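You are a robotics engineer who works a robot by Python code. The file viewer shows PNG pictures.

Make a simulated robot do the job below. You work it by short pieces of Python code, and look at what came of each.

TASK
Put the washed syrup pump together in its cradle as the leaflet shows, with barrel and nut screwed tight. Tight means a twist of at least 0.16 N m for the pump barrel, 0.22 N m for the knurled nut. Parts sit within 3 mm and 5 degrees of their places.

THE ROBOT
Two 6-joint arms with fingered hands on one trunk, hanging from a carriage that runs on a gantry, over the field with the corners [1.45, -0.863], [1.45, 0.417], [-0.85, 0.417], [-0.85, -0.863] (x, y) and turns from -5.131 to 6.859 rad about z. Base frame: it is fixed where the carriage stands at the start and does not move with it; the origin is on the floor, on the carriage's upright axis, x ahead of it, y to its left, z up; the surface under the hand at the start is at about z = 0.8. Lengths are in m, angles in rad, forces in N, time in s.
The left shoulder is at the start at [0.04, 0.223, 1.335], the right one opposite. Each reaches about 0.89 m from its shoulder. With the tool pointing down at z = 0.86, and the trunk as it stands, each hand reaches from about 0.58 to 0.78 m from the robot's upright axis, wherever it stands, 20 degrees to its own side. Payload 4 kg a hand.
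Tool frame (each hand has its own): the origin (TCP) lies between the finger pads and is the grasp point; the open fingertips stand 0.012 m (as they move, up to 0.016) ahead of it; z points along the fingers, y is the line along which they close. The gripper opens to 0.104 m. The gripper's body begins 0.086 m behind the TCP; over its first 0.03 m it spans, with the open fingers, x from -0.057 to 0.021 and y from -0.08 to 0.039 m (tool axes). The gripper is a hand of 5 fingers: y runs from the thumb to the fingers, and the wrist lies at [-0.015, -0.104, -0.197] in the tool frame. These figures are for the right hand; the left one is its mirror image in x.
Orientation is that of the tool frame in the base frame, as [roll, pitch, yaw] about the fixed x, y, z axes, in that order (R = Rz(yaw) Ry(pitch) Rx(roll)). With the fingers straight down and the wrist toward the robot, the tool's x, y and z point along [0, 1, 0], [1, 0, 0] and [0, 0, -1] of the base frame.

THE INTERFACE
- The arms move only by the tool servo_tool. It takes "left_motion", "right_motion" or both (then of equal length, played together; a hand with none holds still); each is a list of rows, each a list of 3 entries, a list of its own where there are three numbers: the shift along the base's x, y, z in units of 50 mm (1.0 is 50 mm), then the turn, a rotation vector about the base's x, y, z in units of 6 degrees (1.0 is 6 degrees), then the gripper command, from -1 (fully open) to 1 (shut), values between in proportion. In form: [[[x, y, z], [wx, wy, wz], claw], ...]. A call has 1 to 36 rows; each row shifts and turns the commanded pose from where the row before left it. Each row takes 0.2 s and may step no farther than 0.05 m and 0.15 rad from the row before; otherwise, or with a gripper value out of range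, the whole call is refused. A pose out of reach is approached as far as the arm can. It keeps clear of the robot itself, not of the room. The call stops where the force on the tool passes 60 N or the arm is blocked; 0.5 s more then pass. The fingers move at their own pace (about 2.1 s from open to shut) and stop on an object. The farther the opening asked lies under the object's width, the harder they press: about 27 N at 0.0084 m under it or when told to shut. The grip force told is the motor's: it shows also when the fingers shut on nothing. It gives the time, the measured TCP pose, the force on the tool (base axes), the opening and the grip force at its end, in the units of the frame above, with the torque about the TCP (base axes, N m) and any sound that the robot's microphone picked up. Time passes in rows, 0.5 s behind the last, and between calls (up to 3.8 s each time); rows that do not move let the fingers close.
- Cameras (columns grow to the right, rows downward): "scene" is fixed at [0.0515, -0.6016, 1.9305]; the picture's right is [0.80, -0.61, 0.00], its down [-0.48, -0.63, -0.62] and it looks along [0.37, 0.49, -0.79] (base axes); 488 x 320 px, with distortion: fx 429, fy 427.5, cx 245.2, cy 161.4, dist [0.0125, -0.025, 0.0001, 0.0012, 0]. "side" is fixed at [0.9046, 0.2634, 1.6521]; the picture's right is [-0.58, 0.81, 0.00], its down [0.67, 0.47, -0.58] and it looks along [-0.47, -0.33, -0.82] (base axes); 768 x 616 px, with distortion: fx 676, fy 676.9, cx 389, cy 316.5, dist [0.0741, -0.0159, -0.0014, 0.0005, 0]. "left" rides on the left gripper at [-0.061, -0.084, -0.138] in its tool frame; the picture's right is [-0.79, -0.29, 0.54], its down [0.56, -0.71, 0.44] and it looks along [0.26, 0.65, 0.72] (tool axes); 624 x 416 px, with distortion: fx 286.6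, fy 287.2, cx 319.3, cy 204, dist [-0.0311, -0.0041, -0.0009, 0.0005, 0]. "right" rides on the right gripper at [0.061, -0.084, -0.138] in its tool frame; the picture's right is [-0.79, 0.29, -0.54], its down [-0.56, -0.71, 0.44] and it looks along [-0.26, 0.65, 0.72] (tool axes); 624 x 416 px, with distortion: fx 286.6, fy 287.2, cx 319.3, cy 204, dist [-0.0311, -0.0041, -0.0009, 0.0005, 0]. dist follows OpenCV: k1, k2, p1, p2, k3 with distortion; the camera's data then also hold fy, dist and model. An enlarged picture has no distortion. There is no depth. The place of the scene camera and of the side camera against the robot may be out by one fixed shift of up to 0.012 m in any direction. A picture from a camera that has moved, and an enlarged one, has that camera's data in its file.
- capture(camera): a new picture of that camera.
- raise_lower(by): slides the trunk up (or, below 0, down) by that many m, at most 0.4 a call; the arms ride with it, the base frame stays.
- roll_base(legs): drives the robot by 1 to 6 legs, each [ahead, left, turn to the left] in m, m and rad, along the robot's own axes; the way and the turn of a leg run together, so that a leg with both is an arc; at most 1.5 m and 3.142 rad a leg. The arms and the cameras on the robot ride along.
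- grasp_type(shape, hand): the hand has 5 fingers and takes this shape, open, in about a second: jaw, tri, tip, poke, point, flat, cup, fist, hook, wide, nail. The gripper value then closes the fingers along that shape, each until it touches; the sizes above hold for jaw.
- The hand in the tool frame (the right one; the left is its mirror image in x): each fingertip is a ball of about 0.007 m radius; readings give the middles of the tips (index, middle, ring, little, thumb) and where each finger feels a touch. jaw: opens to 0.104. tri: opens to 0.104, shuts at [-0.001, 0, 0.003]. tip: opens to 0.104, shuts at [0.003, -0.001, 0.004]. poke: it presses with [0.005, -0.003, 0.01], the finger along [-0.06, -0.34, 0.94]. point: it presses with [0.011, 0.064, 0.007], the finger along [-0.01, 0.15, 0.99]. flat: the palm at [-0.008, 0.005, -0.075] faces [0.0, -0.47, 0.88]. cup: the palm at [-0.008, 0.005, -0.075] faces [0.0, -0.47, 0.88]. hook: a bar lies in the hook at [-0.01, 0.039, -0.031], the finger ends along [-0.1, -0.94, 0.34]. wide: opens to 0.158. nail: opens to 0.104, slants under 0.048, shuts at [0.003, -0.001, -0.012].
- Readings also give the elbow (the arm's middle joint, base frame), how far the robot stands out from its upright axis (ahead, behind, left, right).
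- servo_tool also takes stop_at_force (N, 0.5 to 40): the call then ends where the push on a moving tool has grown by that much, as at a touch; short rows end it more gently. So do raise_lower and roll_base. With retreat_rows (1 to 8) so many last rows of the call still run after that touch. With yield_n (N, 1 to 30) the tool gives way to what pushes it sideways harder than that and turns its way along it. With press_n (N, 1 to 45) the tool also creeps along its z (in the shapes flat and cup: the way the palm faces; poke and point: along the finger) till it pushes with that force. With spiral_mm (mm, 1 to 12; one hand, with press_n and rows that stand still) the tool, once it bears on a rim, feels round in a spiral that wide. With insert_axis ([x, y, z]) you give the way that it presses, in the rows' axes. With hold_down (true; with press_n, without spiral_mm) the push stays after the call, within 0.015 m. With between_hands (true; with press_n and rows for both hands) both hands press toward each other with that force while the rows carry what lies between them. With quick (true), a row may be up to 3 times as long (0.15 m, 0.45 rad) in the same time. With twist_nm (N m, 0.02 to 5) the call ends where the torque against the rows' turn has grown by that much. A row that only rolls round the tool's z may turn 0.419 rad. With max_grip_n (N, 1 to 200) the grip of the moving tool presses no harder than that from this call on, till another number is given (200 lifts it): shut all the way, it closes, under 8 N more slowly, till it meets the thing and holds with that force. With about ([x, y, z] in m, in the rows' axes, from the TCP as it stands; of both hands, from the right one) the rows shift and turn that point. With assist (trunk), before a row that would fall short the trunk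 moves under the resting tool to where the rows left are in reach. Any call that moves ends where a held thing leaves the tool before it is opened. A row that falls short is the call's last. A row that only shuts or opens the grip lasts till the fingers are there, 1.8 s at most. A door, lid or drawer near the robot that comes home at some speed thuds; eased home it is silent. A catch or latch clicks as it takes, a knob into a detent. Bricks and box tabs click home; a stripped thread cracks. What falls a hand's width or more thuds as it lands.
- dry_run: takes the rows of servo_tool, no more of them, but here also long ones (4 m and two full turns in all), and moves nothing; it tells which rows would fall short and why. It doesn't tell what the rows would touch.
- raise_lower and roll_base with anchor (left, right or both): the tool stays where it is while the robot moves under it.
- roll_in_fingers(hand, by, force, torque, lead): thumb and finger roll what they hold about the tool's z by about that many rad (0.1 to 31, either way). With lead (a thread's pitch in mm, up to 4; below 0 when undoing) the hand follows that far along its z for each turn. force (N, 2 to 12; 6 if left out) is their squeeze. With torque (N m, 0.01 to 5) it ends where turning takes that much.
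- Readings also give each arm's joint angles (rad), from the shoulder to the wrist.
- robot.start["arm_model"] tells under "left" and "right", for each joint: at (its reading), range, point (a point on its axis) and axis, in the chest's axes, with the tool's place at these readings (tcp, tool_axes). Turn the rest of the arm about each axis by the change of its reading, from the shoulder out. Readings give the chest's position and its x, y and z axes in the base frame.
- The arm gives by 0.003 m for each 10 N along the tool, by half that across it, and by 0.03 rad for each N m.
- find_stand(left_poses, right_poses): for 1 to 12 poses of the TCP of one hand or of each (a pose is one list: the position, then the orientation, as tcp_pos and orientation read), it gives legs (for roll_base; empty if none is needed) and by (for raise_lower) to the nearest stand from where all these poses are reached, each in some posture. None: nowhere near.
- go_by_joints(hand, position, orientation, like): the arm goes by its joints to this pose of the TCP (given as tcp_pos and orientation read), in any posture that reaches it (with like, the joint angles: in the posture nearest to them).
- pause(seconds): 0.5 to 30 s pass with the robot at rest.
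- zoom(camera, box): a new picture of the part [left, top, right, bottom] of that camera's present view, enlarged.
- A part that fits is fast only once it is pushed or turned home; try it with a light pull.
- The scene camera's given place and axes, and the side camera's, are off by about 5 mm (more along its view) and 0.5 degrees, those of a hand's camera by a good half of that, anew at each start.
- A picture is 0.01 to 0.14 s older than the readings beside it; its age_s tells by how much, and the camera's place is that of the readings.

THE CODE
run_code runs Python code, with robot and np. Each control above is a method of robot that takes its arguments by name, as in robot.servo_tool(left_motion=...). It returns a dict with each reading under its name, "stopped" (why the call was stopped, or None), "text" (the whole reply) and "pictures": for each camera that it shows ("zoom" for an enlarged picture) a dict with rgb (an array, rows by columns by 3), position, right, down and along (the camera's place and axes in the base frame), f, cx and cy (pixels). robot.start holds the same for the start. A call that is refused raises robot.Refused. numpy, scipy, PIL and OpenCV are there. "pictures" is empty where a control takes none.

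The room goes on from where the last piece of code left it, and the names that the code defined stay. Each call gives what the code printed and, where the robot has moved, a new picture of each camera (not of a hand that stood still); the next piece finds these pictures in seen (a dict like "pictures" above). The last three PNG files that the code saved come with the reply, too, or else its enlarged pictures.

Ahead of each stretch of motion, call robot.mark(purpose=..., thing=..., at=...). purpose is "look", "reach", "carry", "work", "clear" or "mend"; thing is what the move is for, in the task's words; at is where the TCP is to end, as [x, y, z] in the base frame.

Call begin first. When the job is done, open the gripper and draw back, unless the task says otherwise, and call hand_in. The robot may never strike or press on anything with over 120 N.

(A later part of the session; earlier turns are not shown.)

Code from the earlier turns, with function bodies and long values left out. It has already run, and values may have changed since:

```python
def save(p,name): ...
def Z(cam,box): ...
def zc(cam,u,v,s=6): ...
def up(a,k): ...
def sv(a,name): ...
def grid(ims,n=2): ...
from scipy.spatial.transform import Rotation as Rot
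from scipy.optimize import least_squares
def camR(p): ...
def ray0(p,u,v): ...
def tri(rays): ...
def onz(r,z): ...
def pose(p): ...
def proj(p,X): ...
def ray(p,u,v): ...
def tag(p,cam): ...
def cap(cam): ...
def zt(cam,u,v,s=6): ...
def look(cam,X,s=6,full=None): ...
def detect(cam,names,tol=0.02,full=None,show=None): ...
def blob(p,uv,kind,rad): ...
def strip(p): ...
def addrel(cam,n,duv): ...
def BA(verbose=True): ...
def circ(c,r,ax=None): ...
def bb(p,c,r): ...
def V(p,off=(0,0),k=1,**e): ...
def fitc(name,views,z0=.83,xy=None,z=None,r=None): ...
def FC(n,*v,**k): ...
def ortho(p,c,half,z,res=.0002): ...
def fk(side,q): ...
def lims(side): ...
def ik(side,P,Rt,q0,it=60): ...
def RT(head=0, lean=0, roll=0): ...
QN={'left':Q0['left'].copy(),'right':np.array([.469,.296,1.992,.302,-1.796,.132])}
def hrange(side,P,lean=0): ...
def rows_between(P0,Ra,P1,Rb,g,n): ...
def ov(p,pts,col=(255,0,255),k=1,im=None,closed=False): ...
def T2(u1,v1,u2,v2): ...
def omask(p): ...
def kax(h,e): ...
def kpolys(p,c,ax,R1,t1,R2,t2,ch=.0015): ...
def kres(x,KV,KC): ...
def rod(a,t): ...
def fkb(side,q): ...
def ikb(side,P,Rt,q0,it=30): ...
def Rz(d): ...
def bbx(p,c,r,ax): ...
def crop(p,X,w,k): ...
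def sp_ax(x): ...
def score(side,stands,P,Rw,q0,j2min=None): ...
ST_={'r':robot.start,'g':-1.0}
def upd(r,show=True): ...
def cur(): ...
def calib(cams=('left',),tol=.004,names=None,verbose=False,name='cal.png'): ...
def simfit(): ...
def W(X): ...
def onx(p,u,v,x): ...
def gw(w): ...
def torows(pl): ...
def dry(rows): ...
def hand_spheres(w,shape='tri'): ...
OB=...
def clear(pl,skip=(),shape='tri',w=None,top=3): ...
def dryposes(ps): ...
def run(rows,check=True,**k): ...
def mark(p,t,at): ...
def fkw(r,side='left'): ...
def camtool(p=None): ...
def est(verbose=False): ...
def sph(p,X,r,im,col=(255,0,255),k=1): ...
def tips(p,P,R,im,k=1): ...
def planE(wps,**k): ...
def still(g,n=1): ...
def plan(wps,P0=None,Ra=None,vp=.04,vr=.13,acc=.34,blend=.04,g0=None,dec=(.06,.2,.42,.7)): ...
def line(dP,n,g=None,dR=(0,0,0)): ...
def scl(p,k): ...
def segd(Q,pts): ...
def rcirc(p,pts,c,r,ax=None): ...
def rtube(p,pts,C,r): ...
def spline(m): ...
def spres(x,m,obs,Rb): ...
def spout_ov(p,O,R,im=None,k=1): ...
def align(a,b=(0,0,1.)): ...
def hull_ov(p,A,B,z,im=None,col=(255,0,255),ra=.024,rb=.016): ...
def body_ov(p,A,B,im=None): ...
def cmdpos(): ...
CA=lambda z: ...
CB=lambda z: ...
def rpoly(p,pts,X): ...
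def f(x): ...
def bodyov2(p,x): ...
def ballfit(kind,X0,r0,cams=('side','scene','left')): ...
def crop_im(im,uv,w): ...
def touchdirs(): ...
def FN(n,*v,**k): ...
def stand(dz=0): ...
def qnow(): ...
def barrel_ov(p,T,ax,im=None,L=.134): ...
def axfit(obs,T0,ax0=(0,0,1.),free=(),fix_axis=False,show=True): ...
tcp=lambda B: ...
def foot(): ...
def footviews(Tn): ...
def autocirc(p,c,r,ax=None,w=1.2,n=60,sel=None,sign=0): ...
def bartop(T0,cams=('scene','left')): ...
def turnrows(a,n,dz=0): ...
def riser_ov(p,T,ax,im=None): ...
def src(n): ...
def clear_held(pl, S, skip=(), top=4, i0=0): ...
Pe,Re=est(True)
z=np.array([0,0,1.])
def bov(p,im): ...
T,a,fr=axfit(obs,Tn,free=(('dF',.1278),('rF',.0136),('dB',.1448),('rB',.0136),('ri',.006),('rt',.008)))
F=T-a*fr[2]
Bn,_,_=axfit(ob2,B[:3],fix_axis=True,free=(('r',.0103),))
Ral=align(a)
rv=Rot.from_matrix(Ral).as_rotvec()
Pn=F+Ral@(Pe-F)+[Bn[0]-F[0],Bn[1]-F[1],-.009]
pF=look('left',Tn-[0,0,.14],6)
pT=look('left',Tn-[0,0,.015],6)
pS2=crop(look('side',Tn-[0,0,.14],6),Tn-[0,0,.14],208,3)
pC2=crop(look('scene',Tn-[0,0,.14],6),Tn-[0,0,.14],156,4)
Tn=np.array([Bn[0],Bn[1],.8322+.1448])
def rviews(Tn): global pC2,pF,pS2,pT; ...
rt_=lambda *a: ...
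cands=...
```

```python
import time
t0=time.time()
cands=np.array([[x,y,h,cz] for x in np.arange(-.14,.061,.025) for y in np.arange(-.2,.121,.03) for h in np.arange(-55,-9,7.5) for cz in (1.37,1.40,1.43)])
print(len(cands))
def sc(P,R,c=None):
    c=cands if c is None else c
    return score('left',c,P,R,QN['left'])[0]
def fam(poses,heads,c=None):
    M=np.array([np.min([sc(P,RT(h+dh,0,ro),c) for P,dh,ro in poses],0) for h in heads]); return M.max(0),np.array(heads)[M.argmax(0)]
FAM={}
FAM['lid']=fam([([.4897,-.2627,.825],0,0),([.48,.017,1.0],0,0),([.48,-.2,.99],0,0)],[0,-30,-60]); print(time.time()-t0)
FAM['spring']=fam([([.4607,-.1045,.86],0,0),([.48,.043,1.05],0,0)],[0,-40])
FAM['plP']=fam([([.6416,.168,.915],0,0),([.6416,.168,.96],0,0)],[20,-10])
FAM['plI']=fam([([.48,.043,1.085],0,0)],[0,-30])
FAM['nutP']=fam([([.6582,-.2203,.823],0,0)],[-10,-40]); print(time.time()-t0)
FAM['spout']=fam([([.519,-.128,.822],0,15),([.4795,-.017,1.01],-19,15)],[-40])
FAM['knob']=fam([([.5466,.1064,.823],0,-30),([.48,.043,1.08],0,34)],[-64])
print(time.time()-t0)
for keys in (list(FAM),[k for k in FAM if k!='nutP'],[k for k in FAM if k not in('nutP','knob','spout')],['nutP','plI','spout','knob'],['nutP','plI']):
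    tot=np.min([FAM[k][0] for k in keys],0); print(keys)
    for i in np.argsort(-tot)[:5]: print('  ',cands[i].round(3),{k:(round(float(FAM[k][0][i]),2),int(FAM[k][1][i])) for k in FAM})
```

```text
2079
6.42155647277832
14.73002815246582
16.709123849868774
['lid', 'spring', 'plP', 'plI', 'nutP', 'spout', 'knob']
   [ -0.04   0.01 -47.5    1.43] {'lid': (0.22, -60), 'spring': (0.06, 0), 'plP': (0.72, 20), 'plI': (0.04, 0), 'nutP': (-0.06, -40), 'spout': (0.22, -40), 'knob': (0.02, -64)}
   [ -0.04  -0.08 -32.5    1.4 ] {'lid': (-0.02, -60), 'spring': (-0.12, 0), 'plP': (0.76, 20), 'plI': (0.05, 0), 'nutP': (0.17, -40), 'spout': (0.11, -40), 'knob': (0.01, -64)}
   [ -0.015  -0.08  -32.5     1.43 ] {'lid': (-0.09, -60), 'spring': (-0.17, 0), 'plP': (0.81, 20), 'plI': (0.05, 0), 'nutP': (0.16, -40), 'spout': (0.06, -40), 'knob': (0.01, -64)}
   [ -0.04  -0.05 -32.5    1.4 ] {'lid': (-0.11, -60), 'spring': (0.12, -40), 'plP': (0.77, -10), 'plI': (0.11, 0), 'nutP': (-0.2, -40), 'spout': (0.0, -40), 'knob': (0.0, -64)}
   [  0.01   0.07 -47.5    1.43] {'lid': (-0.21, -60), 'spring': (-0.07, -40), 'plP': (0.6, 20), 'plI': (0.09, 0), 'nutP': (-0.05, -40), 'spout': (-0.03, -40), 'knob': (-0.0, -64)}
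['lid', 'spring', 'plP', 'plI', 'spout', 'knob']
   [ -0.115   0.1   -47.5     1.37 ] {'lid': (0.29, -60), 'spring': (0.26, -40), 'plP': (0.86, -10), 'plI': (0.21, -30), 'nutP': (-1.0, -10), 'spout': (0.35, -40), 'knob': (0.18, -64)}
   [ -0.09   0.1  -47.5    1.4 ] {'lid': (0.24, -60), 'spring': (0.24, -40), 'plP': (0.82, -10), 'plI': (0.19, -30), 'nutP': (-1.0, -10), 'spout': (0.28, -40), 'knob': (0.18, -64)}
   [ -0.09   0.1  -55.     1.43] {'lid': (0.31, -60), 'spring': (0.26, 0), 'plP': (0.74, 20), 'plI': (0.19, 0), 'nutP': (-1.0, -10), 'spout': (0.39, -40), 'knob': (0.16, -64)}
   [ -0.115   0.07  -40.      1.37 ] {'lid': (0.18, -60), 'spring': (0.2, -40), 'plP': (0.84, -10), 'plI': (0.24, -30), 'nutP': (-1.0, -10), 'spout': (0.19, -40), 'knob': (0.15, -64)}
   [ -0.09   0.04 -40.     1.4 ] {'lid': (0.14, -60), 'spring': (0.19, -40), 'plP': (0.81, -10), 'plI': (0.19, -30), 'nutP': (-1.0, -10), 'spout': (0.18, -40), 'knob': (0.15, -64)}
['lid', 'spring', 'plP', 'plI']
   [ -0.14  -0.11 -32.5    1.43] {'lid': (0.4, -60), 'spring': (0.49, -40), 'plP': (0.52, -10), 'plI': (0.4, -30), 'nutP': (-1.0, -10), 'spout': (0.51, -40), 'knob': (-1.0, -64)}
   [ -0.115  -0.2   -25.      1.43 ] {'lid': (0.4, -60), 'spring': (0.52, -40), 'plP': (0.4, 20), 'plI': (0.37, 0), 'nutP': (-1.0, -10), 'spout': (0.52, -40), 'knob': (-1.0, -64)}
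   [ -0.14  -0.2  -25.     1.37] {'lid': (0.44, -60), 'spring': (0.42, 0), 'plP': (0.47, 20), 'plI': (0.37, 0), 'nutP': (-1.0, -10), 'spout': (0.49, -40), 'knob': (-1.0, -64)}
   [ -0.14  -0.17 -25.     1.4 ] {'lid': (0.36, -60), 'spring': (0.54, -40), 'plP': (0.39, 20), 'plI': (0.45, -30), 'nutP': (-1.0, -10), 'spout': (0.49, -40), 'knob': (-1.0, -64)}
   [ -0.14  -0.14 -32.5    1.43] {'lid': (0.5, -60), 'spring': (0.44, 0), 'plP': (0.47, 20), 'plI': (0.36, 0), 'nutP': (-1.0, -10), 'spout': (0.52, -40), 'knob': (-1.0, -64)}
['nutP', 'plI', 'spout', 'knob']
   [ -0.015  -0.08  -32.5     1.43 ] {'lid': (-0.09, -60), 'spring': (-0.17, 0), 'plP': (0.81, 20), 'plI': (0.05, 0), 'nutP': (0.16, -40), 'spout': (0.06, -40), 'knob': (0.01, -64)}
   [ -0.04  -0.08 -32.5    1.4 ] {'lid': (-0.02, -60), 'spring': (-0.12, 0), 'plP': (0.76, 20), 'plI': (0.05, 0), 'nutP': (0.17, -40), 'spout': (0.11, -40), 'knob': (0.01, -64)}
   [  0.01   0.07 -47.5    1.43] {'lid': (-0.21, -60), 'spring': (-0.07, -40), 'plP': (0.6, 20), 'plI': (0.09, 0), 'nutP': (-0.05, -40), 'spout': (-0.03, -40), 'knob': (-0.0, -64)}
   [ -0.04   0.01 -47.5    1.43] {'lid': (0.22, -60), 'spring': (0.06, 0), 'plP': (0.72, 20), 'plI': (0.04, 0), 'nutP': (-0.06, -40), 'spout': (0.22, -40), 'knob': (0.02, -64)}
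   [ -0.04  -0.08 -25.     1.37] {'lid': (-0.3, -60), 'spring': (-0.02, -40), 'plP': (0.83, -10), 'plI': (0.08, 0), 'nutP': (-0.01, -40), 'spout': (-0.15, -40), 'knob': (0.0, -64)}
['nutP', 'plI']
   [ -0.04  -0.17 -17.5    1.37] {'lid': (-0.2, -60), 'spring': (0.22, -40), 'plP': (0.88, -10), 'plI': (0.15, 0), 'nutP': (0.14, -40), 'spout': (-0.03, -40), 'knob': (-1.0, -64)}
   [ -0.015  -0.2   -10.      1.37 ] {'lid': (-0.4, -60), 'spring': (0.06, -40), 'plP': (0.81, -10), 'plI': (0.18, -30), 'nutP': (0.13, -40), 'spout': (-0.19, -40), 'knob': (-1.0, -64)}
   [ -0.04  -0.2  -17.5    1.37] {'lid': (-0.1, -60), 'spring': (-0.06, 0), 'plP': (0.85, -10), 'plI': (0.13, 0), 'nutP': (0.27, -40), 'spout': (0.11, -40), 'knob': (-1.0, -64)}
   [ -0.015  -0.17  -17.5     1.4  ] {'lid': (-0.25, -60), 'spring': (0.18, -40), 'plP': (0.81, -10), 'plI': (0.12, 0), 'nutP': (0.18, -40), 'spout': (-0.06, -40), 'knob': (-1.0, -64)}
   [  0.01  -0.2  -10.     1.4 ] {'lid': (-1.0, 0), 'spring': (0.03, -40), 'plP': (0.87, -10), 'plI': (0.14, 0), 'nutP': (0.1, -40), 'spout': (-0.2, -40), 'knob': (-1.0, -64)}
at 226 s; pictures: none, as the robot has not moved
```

```python
s0=stand(); print(s0)
C=np.array([s0,[s0[0],s0[1],-25,s0[3]],[s0[0],s0[1],-32,s0[3]],[-.12,-.15,-32,s0[3]],[-.09,-.12,-32,s0[3]],[-.07,-.10,-35,s0[3]],[-.05,-.08,-35,s0[3]],[-.05,-.05,-40,s0[3]],[-.04,.01,-47.5,s0[3]]])
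for h in (10,0,-15,-30,-45,-60,-75):
    print(h,'pick',sc([.4897,-.2627,.825],RT(h),C).round(2),'mid',sc([.5,-.2,.95],RT(h),C).round(2),'hover',sc([.48,.017,.995],RT(h),C).round(2))
for h in (0,-20,-40,-60):
    print(h,'spring',sc([.4607,-.1045,.86],RT(h),C).round(2),sc([.48,.043,1.05],RT(h),C).round(2),'pl',sc([.6416,.168,.915],RT(h+20),C).round(2),sc([.48,.043,1.085],RT(h),C).round(2))
```

```text
[-0.0998, -0.2066, np.float64(-18.288190198156254), 1.4224]
10 pick [-0.19 -0.06  0.1   0.06 -0.09 -0.12 -0.22 -0.14 -0.06] mid [-0.2   0.01  0.26  0.13 -0.09 -0.14 -0.29 -0.2  -0.12] hover [0.62 0.52 0.44 0.52 0.46 0.39 0.37 0.35 0.34]
0 pick [-0.18 -0.03  0.13  0.08 -0.07 -0.11 -0.21 -0.13 -0.05] mid [-0.15  0.07  0.34  0.19 -0.04 -0.1  -0.26 -0.17 -0.1 ] hover [0.59 0.51 0.44 0.5  0.43 0.36 0.33 0.31 0.3 ]
-15 pick [-0.13  0.03  0.21  0.14 -0.03 -0.07 -0.17 -0.1  -0.03] mid [-0.04  0.2   0.48  0.3   0.06 -0.   -0.17 -0.09 -0.03] hover [ 0.58  0.5  -1.    0.49  0.41  0.34  0.3   0.28  0.25]
-30 pick [-0.04  0.12  0.31  0.22  0.05  0.01 -0.11 -0.04  0.03] mid [ 0.1   0.35  0.66  0.44  0.2   0.14 -0.04  0.04  0.08] hover [ 0.6   0.53 -1.    0.51  0.42  0.34  0.29  0.27  0.23]
-45 pick [ 0.07  0.24  0.44  0.33  0.15  0.11 -0.01  0.05  0.11] mid [0.25 0.52 0.72 0.6  0.36 0.31 0.13 0.2  0.23] hover [ 0.65  0.57 -1.    0.54  0.44  0.37  0.31  0.29  0.24]
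-60 pick [0.19 0.37 0.57 0.45 0.28 0.23 0.11 0.17 0.22] mid [0.39 0.66 0.74 0.72 0.52 0.48 0.3  0.38 0.4 ] hover [ 0.72  0.65 -1.    0.61  0.49  0.4   0.34  0.32  0.28]
-75 pick [0.3  0.48 0.69 0.56 0.39 0.36 0.23 0.3  0.34] mid [0.5  0.56 0.66 0.63 0.61 0.61 0.46 0.55 0.58] hover [0.58 0.75 0.32 0.7  0.57 0.46 0.4  0.36 0.21]
0 spring [0.19 0.43 0.69 0.46 0.24 0.19 0.03 0.07 0.05] [ 0.47  0.38 -1.    0.36  0.28  0.2   0.17  0.14  0.11] pl [0.37 0.55 0.67 0.63 0.82 0.86 0.91 0.93 0.8 ] [ 0.41 -1.   -1.   -1.    0.2  -1.    0.08  0.05  0.03]
-20 spring [0.37 0.62 0.74 0.64 0.41 0.36 0.19 0.23 0.19] [ 0.47 -1.   -1.   -1.   -1.   -1.    0.16 -1.   -1.  ] pl [0.37 0.55 0.54 0.62 0.67 0.66 0.7  0.67 0.67] [ 0.41 -1.   -1.   -1.   -1.   -1.   -1.   -1.   -1.  ]
-40 spring [0.56 0.83 0.72 0.79 0.63 0.58 0.41 0.44 0.39] [ 0.54 -1.   -1.   -1.   -1.   -1.   -1.   -1.   -1.  ] pl [0.1  0.39 0.55 0.56 0.62 0.54 0.55 0.46 0.39] [ 0.48 -1.   -1.   -1.   -1.   -1.   -1.   -1.   -1.  ]
-60 spring [0.73 0.92 0.8  0.88 0.83 0.78 0.64 0.68 0.63] [ 0.65 -1.   -1.   -1.   -1.   -1.   -1.   -1.   -1.  ] pl [-1.   -1.   -0.02  0.2   0.65  0.61  0.57  0.41  0.19] [ 0.59 -1.   -1.   -1.   -1.   -1.   -1.   -1.   -1.  ]
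at 226 s; pictures: none, as the robot has not moved
```

```python
OB.pop('riser'); OB['riserP']=('c',.4794,-.0173,.0085,.8,.978); OB['collar']=('c',.4794,-.0173,.013,.8,.945); OB['pegRi']=('c',.649,.217,.008,.8,.836)
LC=W([.4897,-.2627,.8286]); print(LC)
P0=cmdpos(); _,Ra=cur(); g1=gw(.036)
hl=-55
wps=[(P0+[0,0,.052],Ra,g1),(np.array([.49,-.13,1.0]),RT(-38),gw(.07)),(np.array([LC[0],LC[1],.885]),RT(hl),-1)]
pl=plan(wps,P0,Ra,vp=.04,blend=.04,g0=g1)
print(len(pl)-1,clear(pl,top=4)); print(dry(still(g1)+torows(pl)))
```

```text
[ 0.4903 -0.2629  0.8283]
13 [('collar', np.float64(4.3), 0), ('riserP', np.float64(6.5), 0), ('pump', np.float64(10.8), 0), ('lid', np.float64(44.8), 13)]
every row is in reach
at 226 s; pictures: scene, side
```

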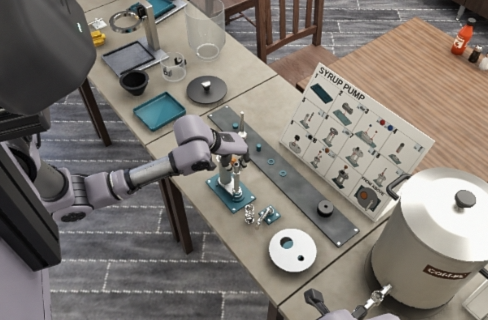

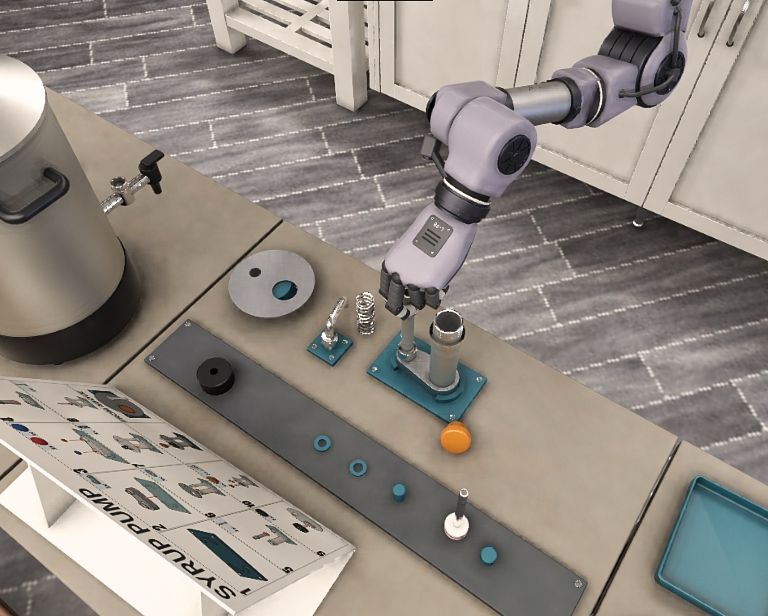

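```python
mark('clear','riser',P0+[0,0,.05])
run(still(g1),max_grip_n=200)
mark('reach','lid',[LC[0],LC[1],.822])
run(torows(pl))
r=robot.grasp_type(shape='wide',hand='left'); ST_['g']=-1; upd(r); print(r['left_fingertips'],r['left_width'])
```

```text
t 227.9 stopped None | P [ 0.477  -0.0164  0.9583] head -10.0 z [ 0.031  0.004 -1.   ] F [-0.1, -0.8, 0.4] T [0.03, -0.03, 0.01] w 0.0368 gf 0.0
    left_mean force: [-0.13, 0.47, 0.43]
    left joints allow a turn about the tool's z of: [2.094, -2.094]
t 231.0 stopped None | P [ 0.4892 -0.2632  0.8856] head -54.9 z [-0.005 -0.005 -1.   ] F [1.0, 1.6, -1.0] T [0.05, -0.01, -0.02] w 0.0968 gf 0.0
    left joints allow a turn about the tool's z of: [1.047, -0.175]
t 231.9 stopped None | P [ 0.4893 -0.2634  0.8855] head -54.9 z [-0.005 -0.005 -1.   ] F [-0.4, -0.8, 0.6] T [0.03, -0.02, -0.01] w 0.1553 gf 0.1
[[-0.014, 0.084, -0.0156], [0.0105, 0.0827, -0.0142], [0.0329, 0.0805, -0.015], [0.0579, 0.0689, -0.0291], [-0.0005, -0.0855, -0.0137]] 0.1553
at 232 s; pictures: scene, left, side
```

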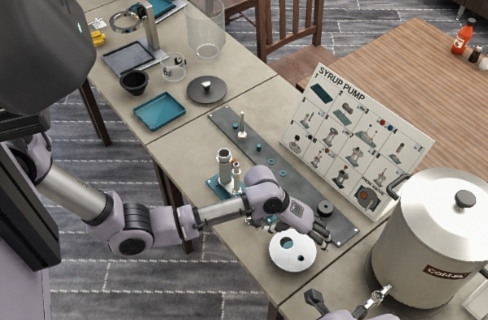

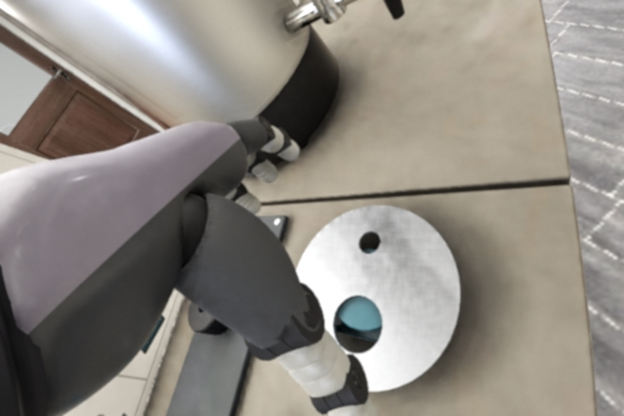

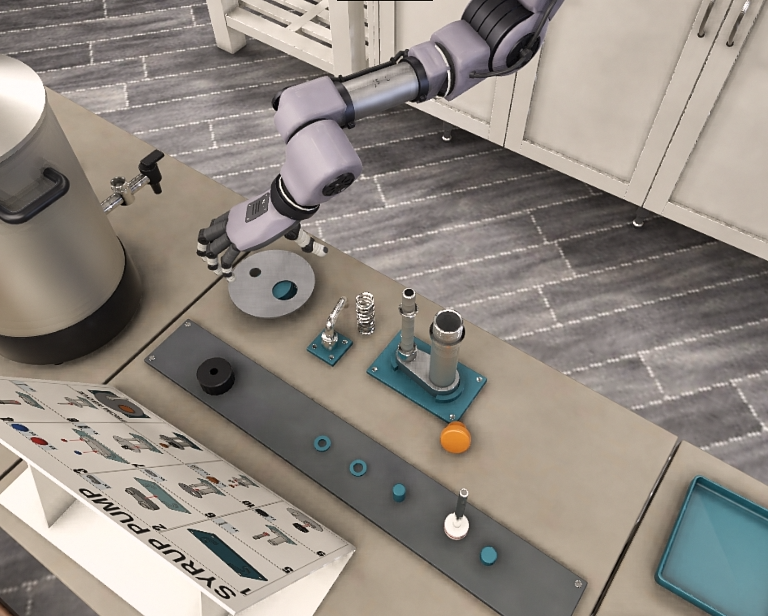

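```python
LB=W([.4895,-.237,.8286]); LS=W([.4897,-.2966,.8286])
def lid_ov(p,C,R,im=None,k=1):
    # R columns: x, y (toward the big hole), z
    im=ov(p,circ(C,LID['r'],R[:,2]),(255,0,255),k,im,True)
    im=ov(p,circ(C+R[:,1]*LID['b'],LID['rb'],R[:,2]),(255,0,255),k,im,True)
    return ov(p,circ(C-R[:,1]*LID['s'],LID['rs'],R[:,2]),(255,0,255),k,im,True)
LID=dict(r=.066,b=.0257,s=.0339,rb=.01915,rs=.00915)
pL=look('left',LC,2); pSd=look('side',LC+[0,0,.04],4); pSc=look('scene',LC+[0,0,.04],4)
sv(lid_ov(scl(pL,2),LC,np.eye(3)),'a.png'); sv(lid_ov(scl(pSd,1.5),LC,np.eye(3)),'b.png'); sv(lid_ov(scl(pSc,2),LC,np.eye(3)),'c.png')
```

```text
at 232 s; pictures: a.png, b.png, c.png
```

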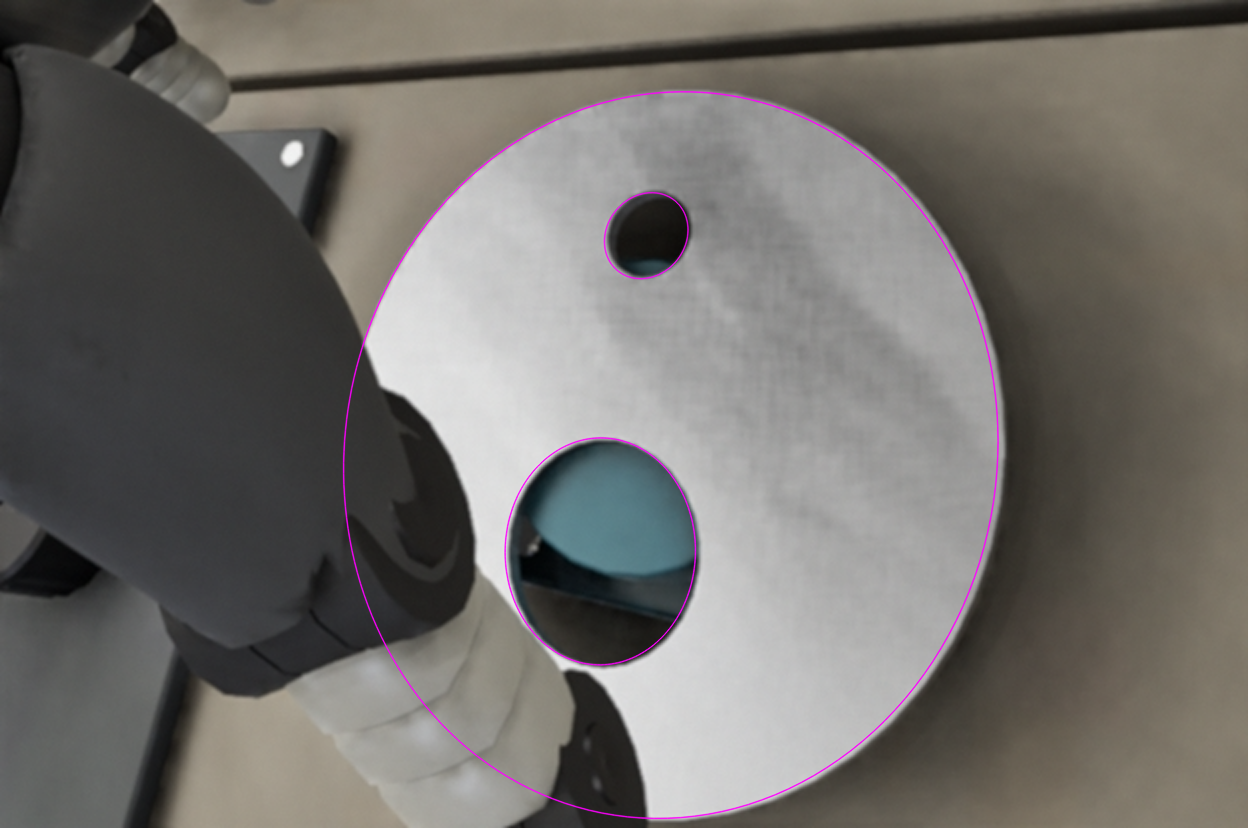

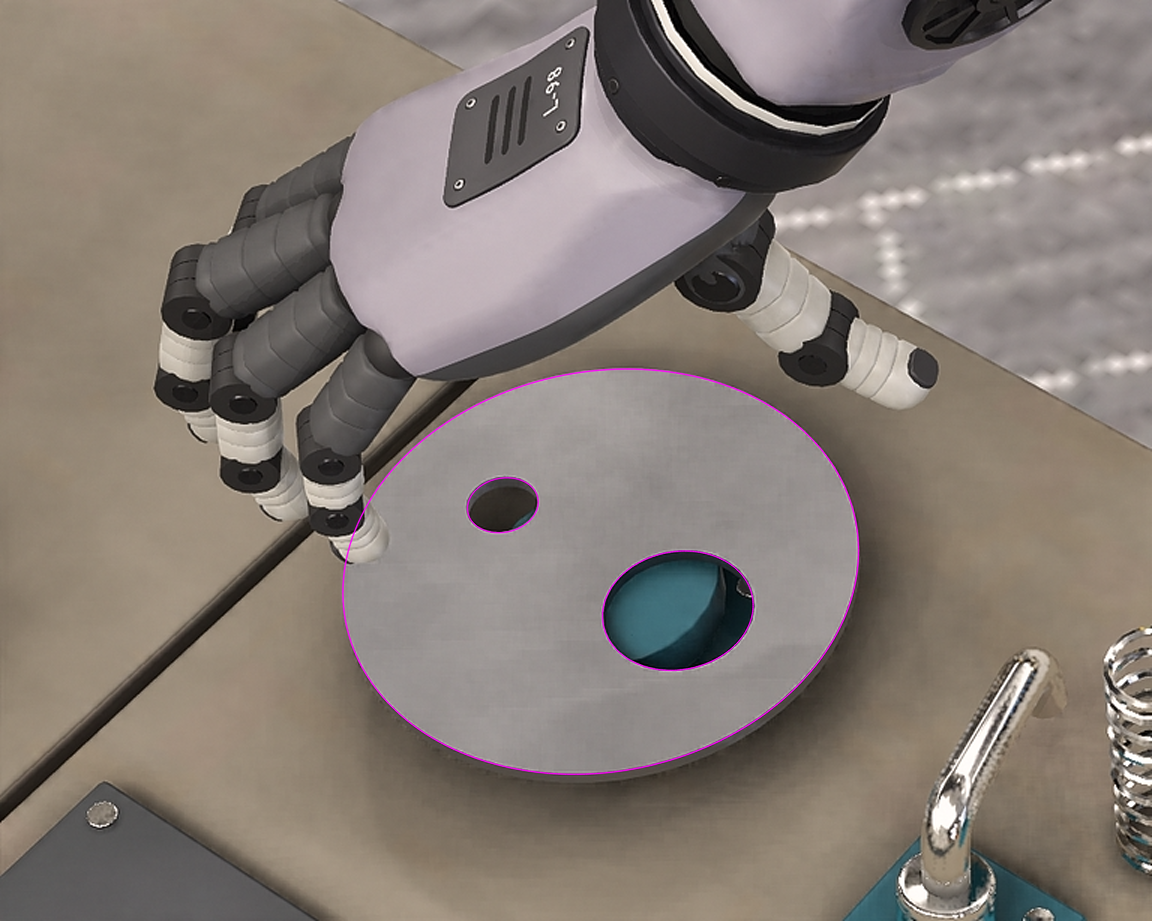

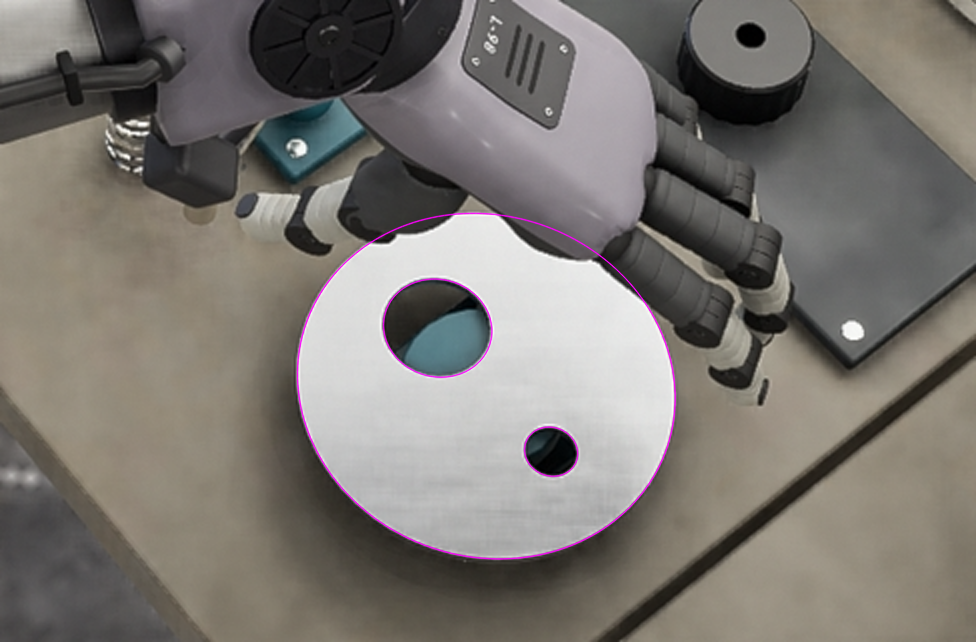

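```python
Pe,Re=est(True)
def ontool(p,u,v,x):
    o,d=ray(p,u,v); o=Re.T@(o-Pe); d=Re.T@d; t=(x-o[0])/d[0]; return ((o+t*d)*1000).round(1)
b=scl(pSd,1.5); c=scl(pSc,2); l=scl(pL,2)
print('MCP',ontool(b,717,285,.011),'IP',ontool(b,820,362,.009),'tip',ontool(b,903,383,0))
print('IP scene',ontool(c,308,240,-.009),'MCP',ontool(c,368,222,-.011))
print('left MCP',ontool(l,437,515,-.011),'IP',ontool(l,597,760,-.009))
print('ring',ontool(b,240,404,.041),ontool(b,251,476,.040),'mid',ontool(b,198,318,.019),ontool(b,184,393,.018),'little',ontool(b,331,467,.064),ontool(b,336,521,.064))
th=Pe+Re@[0,-.065,-.03]
sv(grid([crop(look('side',th,6),th,400,1.5)['rgb'],crop(look('scene',th,6),th,300,2)['rgb']],2),'a.png')
print(ST_['r']['text'])
```

```text
read [ 0.4893 -0.2634  0.8855] fk [ 0.4886 -0.2634  0.8861] cam [ 0.4884 -0.2633  0.8848]
MCP [ 11.  -44.6 -60.7] IP [  9.  -65.4 -31. ] tip [  0.  -83.1 -12.6]
IP scene [ -9.  -65.3 -26.5] MCP [-11.  -45.9 -52.5]
left MCP [-11.  -44.2 -44.9] IP [ -9.  -64.9 -24.6]
ring [ 41.   63.2 -53.4] [ 40.   66.8 -25.9] mid [ 19.   75.4 -58. ] [ 18.   85.3 -29.9] little [ 64.  38. -59.] [ 64.   40.7 -39.3]
clock: 231.9
left_tcp_pos: [0.4893, -0.2634, 0.8855]
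left_orientation: [3.14, 0.007, 0.612]
left_force: [-0.4, -0.8, 0.6]
left_torque: [0.03, -0.02, -0.01]
left_width: 0.1553
left_finger_force: 0.1
left_shape: wide
left_fingertips: [[-0.014, 0.084, -0.0156], [0.0105, 0.0827, -0.0142], [0.0329, 0.0805, -0.015], [0.0579, 0.0689, -0.0291], [-0.0005, -0.0855, -0.0137]]
left_joint angles: [0.361, -0.161, 0.0, 1.276, 0.239, -1.115, -0.668]
left_elbow: [0.1324, -0.1059, 1.1135]
right_tcp_pos: [0.339, -0.5798, 1.1577]
right_orientation: [3.14, -0.006, 1.247]
right_force: [0.0, 0.0, 0.3]
right_torque: [0.0, 0.01, -0.01]
right_width: 0.1038
right_finger_force: 0.1
right_shape: jaw
right_fingertips: [[0.0106, 0.0585, 0.0026], [-0.0099, 0.059, 0.0036], [-0.0315, 0.0583, -0.0001], [-0.0549, 0.0545, -0.0176], [-0.0004, -0.0591, 0.0016]]
right_joint angles: [0.469, 0.297, 0.0, 1.991, -2.84, 1.794, -3.011]
right_elbow: [0.0063, -0.5794, 1.1419]
trunk travel left (down, up): [-0.755, 0.045]
robot x, y, heading: [-0.1018, -0.2071, -0.319]
stands out: [0.677, 0.094, 0.287, 0.385]
chest position: [-0.0999, -0.2068, 1.4223]
chest axes: [[0.9495, -0.3138, 0.0], [0.3138, 0.9495, 0.0], [0.0, 0.0, 1.0]]
at 232 s; pictures: a.png
```

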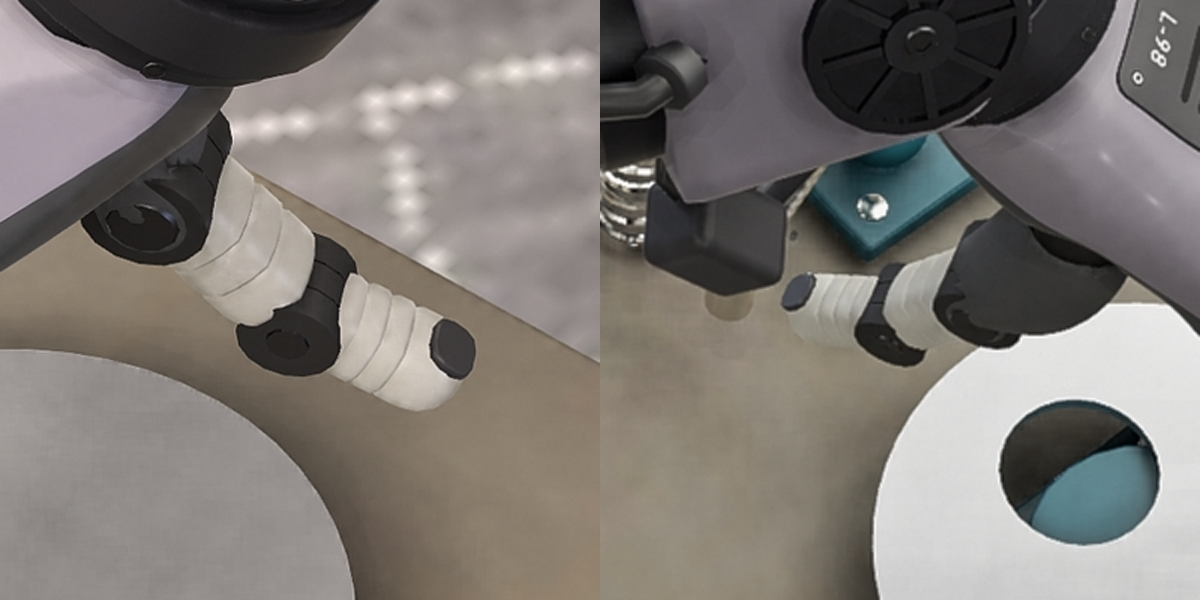

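```python
def jfit(obs,x0):
    def f(x):
        r=[]
        for p,u,v,sg in obs:
            o,d=ray(p,u,v); X=Pe+Re@np.array([sg*x[2]+x[3]*0,x[0],x[1]]); w=X-o; r+=list((w-(w@d)*d)*1000)
        return np.array(r)
    s=least_squares(f,np.r_[x0,0],x_scale=1e-3); return (s.x[:3]*1000).round(1),np.sqrt(np.mean(s.fun**2)).round(2)
pa=crop(look('side',th,6),th,400,1.5); pb=crop(look('scene',th,6),th,300,2)
pl_=look('left',Pe+Re@[0,-.056,-.035],2)
print('IP',jfit([(pa,287,343,1),(pb,893-600,346,-1),(l,597,760,-1)],[-.065,-.028,.009]))
print('MCP',jfit([(pa,143,218,1),(pb,978-600,322,-1),(l,437,515,-1)],[-.045,-.055,.011]))
r=ST_['r']; 
im=pl_['rgb'].copy(); pl2=scl(pl_,2)
im=None
for X,rr in (([0,-.0855,-.0137],.007),([0,-.065,-.028],.009),([0,-.045,-.055],.011)):
    im=sph(pl2,Pe+Re@X,rr,pl2['rgb'].copy() if im is None else im)
sv(im,'a.png')
ims=[]
for p in (pa,pb):
    im=p['rgb'].copy()
    for X,rr in (([0,-.0855,-.0137],.007),([0,-.065,-.028],.009),([0,-.045,-.055],.011)): im=sph(p,Pe+Re@X,rr,im)
    ims.append(im)
sv(grid(ims,2),'b.png')
```

```text
IP (array([-64.6, -32.5,  12.3]), np.float64(0.74))
MCP (array([-46.4, -60. ,  15.4]), np.float64(2.42))
at 232 s; pictures: a.png, b.png
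```

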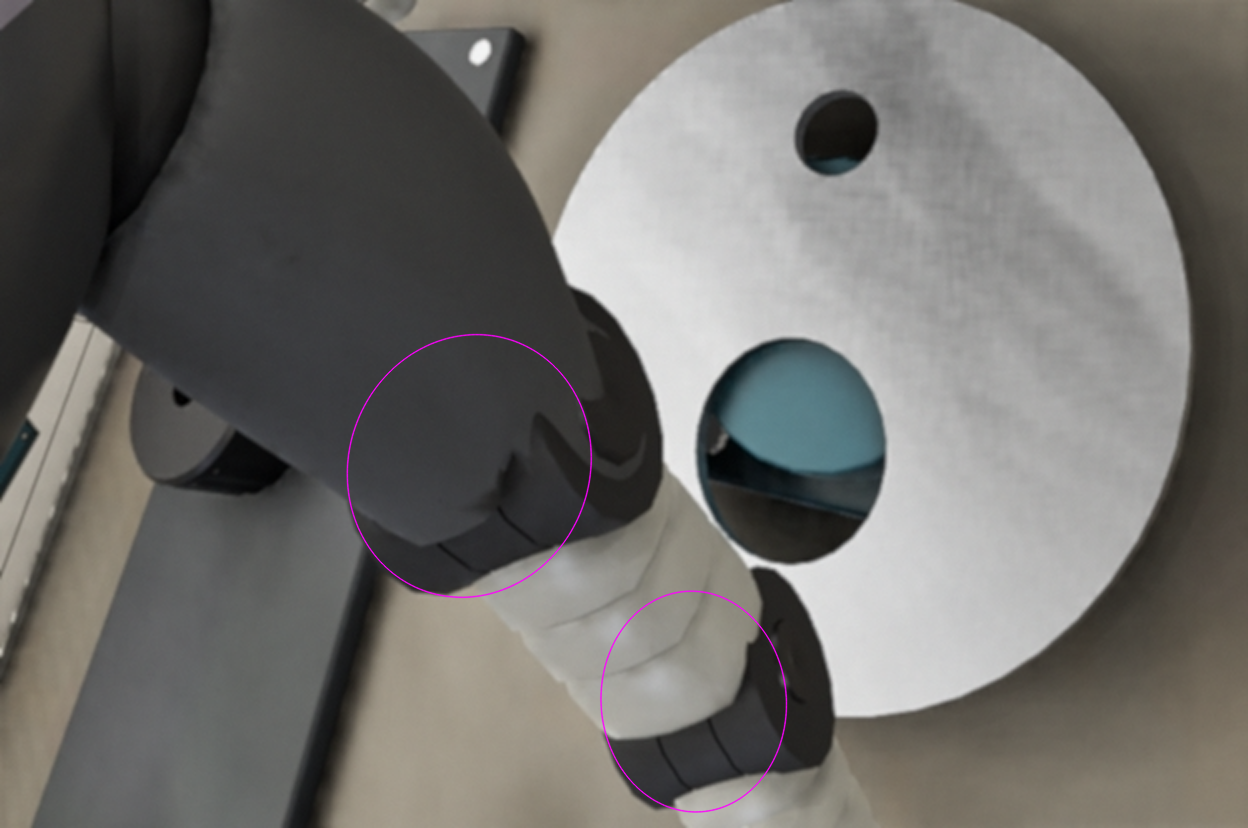

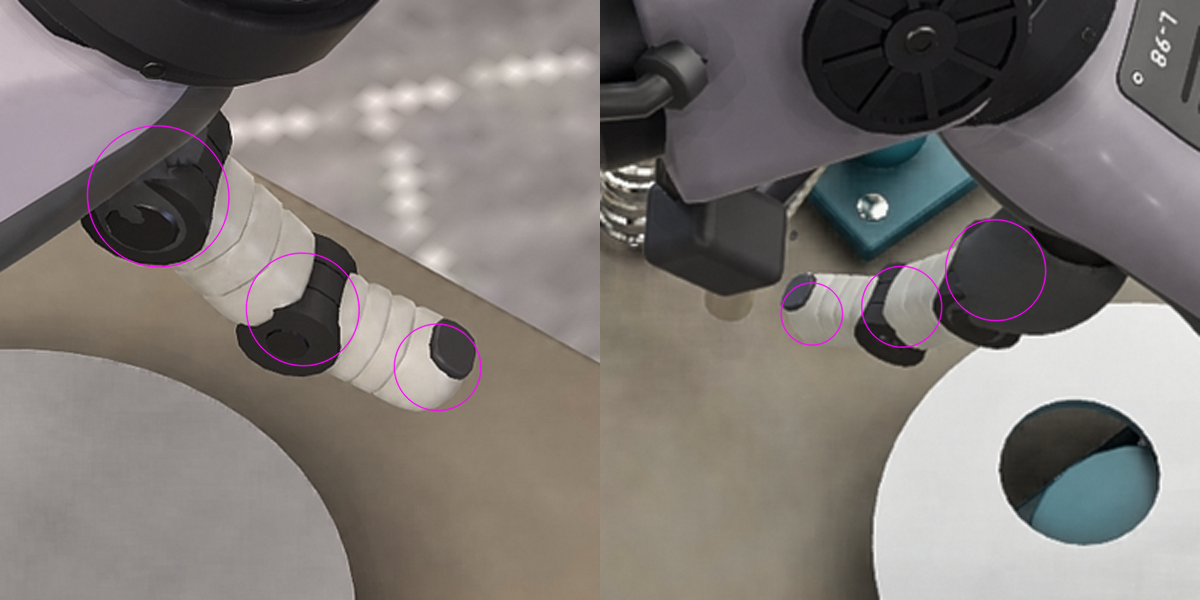

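```python
Rl=RT(hl,4.5); Pg=LC-Rl@np.array([0,.009,-.0233]); print(Pg, Rl[:,1],Rl[:,2])
P0=cmdpos(); Ra=RT(hl)
off=P0-Pe; print('cmd-est',off)
pl=plan([(Pg+[0,0,.03],Rl,-1),(Pg+[0,0,.008],Rl,-1)],P0,Ra,vp=.02,blend=.02,g0=-1)
print(len(pl)-1,dry(torows(pl)+line([0,0,-.008],2)))
run(torows(pl)); print(ST_['r']['left_fingertips'])
Pe,Re=est(True)
print('lid centre in tool',(Re.T@(LC-Pe)*1000).round(1))
th=Pe+Re@[0,-.062,-.022]; fi=Pe+Re@[0,.078,-.014]
sv(grid([crop(look('side',th,6),th,400,1.5)['rgb'],crop(look('scene',th,6),th,300,2)['rgb'],crop(look('side',fi,6),fi,400,1.5)['rgb'],crop(look('scene',fi,6),fi,300,2)['rgb']],2),'a.png')
```

```text
[ 0.4862 -0.257   0.8044] [ 0.5718 -0.8166  0.0785] [ 0.045  -0.0643 -0.9969]
cmd-est [ 0.0019 -0.0002  0.0001]
8 every row is in reach
t 233.7 stopped None | P [ 0.486  -0.2556  0.813 ] head -55.0 z [ 0.039 -0.065 -0.997] F [1.3, 0.7, -0.2] T [-0.01, 0.01, 0.0] w 0.158 gf 0.1
    left joints allow a turn about the tool's z of: [0.698, -0.349]
[[-0.0144, 0.0853, -0.0164], [0.0101, 0.0859, -0.0166], [0.0336, 0.0868, -0.0195], [0.0599, 0.0767, -0.0382], [-0.0005, -0.0855, -0.0137]]
read [ 0.486  -0.2556  0.813 ] fk [ 0.4843 -0.2564  0.8119] cam [ 0.4852 -0.257   0.8109]
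lid centre in tool [  0.3   9.5 -15.8]
at 234 s; pictures: scene, left, side, a.png
```

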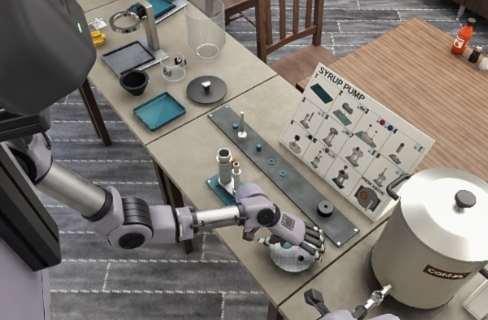

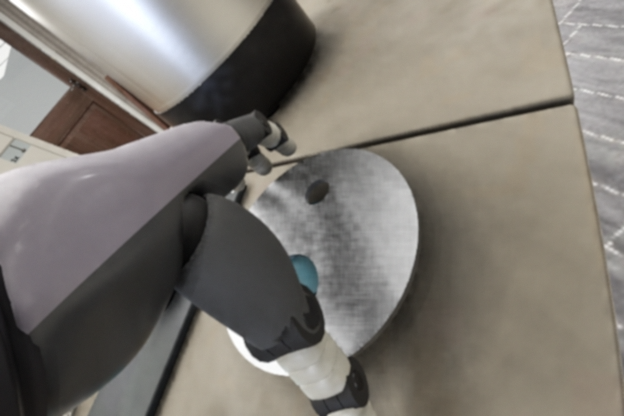

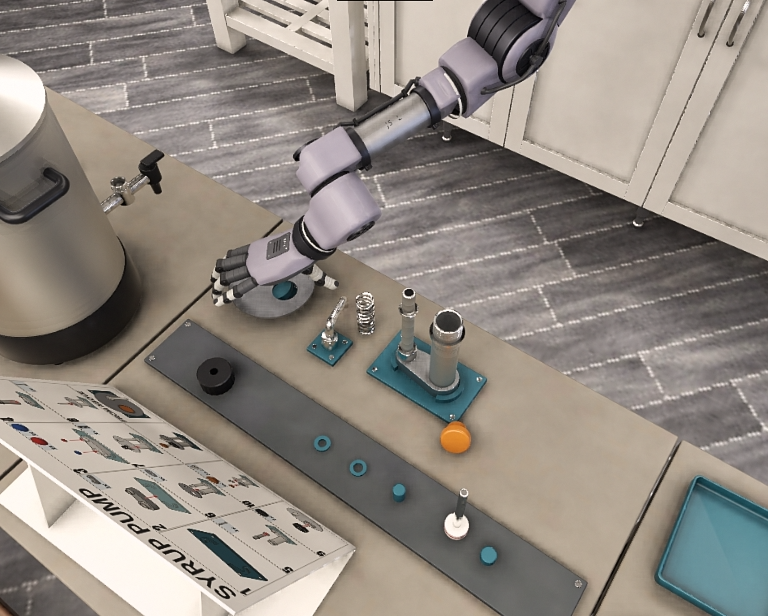

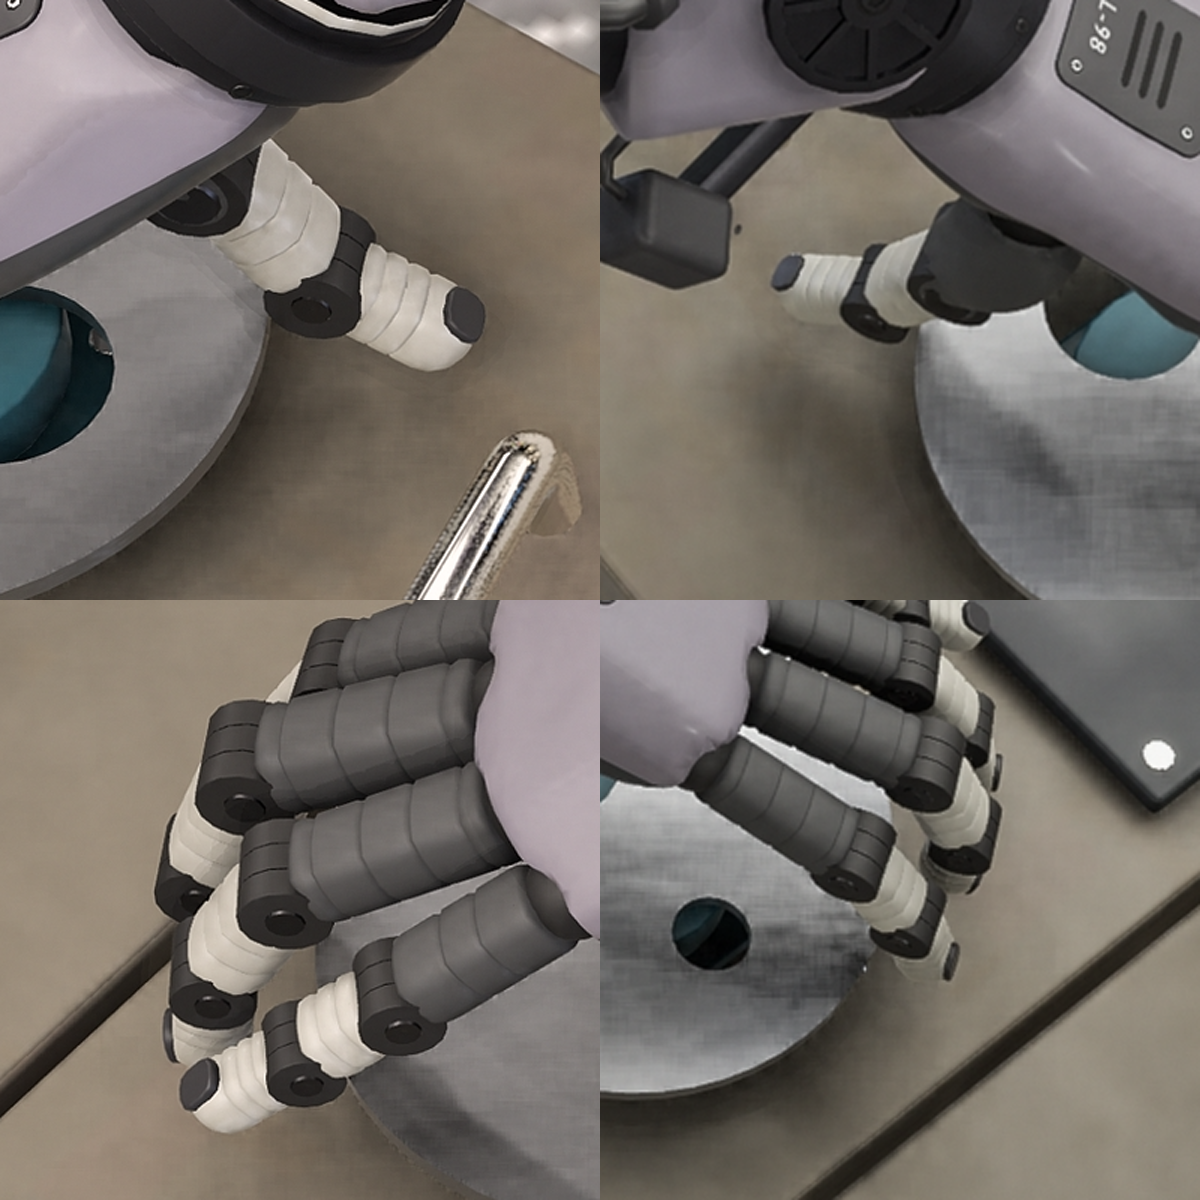

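```python
gwd=lambda w: 1-2*w/.158
run(line([.0003,-.0004,-.0075],3),stop_at_force=2.5)
run(still(gwd(.140),2),max_grip_n=12)
print(ST_['r']['left_fingertips'])
def lidfit(C0,R0_,ps,ws=(3,1.5,.8),free=False,show=True,masks=None):
    C=np.array(C0); R=R0_.copy()
    for w in ws:
        ob=[]
        for p in ps:
            for nm,cc,rr in (('o',C,LID['r']),('b',C+R[:,1]*LID['b'],LID['rb']),('s',C-R[:,1]*LID['s'],LID['rs'])):
                sel=None if masks is None else masks(p,nm,cc)
                if sel is False: continue
                q=autocirc(p,cc,rr,R[:,2],w=w,n=90 if nm=='o' else 36,sel=sel)
                if len(q)>3: ob.append((p,nm,q))
        def f(x):
            Cx=C+x[:3]; Rx=Rot.from_rotvec(x[3:6]).as_matrix()@R; L=dict(LID)
            if free:
                for i,k in enumerate(('r','b','s','rb','rs')): L[k]+=x[6+i]
            out=[]
            for p,nm,q in ob:
                cc,rr={'o':(Cx,L['r']),'b':(Cx+Rx[:,1]*L['b'],L['rb']),'s':(Cx-Rx[:,1]*L['s'],L['rs'])}[nm]
                out+=list(rcirc(p,q,cc,rr,Rx[:,2]))
            return np.array(out)
        s=least_squares(f,np.zeros(11 if free else 6),x_scale=[1e-3]*3+[.01]*3+[1e-3]*(5*free),loss='cauchy',f_scale=.25)
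        C=C+s.x[:3]; R=Rot.from_rotvec(s.x[3:6]).as_matrix()@R
        if free:
            for i,k in enumerate(('r','b','s','rb','rs')): LID[k]+=s.x[6+i]
    if show:
        i=0;o=[]
        for p,nm,q in ob: e=s.fun[i:i+len(q)]; i+=len(q); o.append((p['cam'][:2],nm,int((abs(e)<.35).sum()),len(q),round(float(np.median(e)),2)))
        print('C',C,'tilt deg',np.degrees(R[:2,2]).round(2),'yaw',round(np.degrees(np.arctan2(-R[0,1],R[1,1])),2),o)
    return C,R
LC0,LR0=lidfit(LC,np.eye(3),[pSd,pSc],ws=(1.5,.8),free=True); print(LID)
Pe,Re=est(True)
pL2=look('left',LC,2); pSd2=look('side',LC,4); pSc2=look('scene',LC,5)
C1,R1=lidfit(LC0,LR0,[pL2,pSd2,pSc2])
print('in tool',(Re.T@(C1-Pe)*1000).round(1),np.degrees(Re.T@R1[:,2]).round(1))
sv(lid_ov(scl(pL2,1.5),C1,R1),'a.png'); sv(grid([lid_ov(crop(pSd2,LC,420,1.5),C1,R1),lid_ov(crop(pSc2,LC,315,2),C1,R1)],2),'b.png')
```

```text
t 234.8 stopped None | P [ 0.486  -0.2574  0.8055] head -55.0 z [ 0.038 -0.063 -0.997] F [0.1, 0.3, 0.1] T [0.03, 0.0, 0.0] w 0.158 gf 0.0
    left_touch: [-, -, -, -, [-0.0033, -0.0561, -0.0251]]
    left joints allow a turn about the tool's z of: [0.524, -0.349]
t 236.3 stopped None | P [ 0.4888 -0.2587  0.8047] head -55.0 z [ 0.04  -0.066 -0.997] F [-1.3, -0.5, 3.9] T [-0.02, 0.02, -0.03] w 0.1471 gf 11.2
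    left_mean force: [-0.62, 0.07, 2.15]
    left_touch: [[-0.0122, 0.073, -0.014], [0.01, 0.0744, -0.0097], -, -, [-0.0024, -0.0563, -0.024]]
    left joints allow a turn about the tool's z of: [0.524, -0.349]
[[-0.0134, 0.0793, -0.011], [0.0102, 0.0792, -0.0106], [0.0335, 0.0735, -0.009], [0.0593, 0.0678, -0.028], [-0.0007, -0.0813, -0.0133]]
C [ 0.4902 -0.2629  0.8285] tilt deg [-0.01  0.02] yaw 0.08 [('si', 'o', 88, 88, -0.02), ('si', 'b', 36, 36, 0.1), ('si', 's', 34, 36, 0.07), ('sc', 'o', 67, 80, 0.07), ('sc', 'b', 34, 36, -0.1), ('sc', 's', 31, 36, -0.16)]
{'r': np.float64(0.0660264119219288), 'b': np.float64(0.025961476989344687), 's': np.float64(0.033986639476633704), 'rb': np.float64(0.019139347441900826), 'rs': np.float64(0.009092789160914293)}
read [ 0.4888 -0.2587  0.8047] fk [ 0.4867 -0.2581  0.8064] cam [ 0.4875 -0.2583  0.8052]
C [ 0.4919 -0.265   0.8285] tilt deg [-0.12  0.13] yaw -0.54 [('le', 'o', 53, 65, 0.02), ('le', 'b', 21, 28, -0.03), ('le', 's', 28, 33, 0.07), ('si', 'o', 52, 72, -0.01), ('si', 'b', 26, 29, -0.01), ('si', 's', 7, 22, 0.32), ('sc', 'o', 47, 65, 0.01), ('sc', 'b', 18, 24, 0.03), ('sc', 's', 36, 36, 0.03)]
in tool [ -0.5   9.6 -22.4] [ -0.4   4.2 -57.1]
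at 236 s; pictures: scene, left, side, a.png, b.png
```

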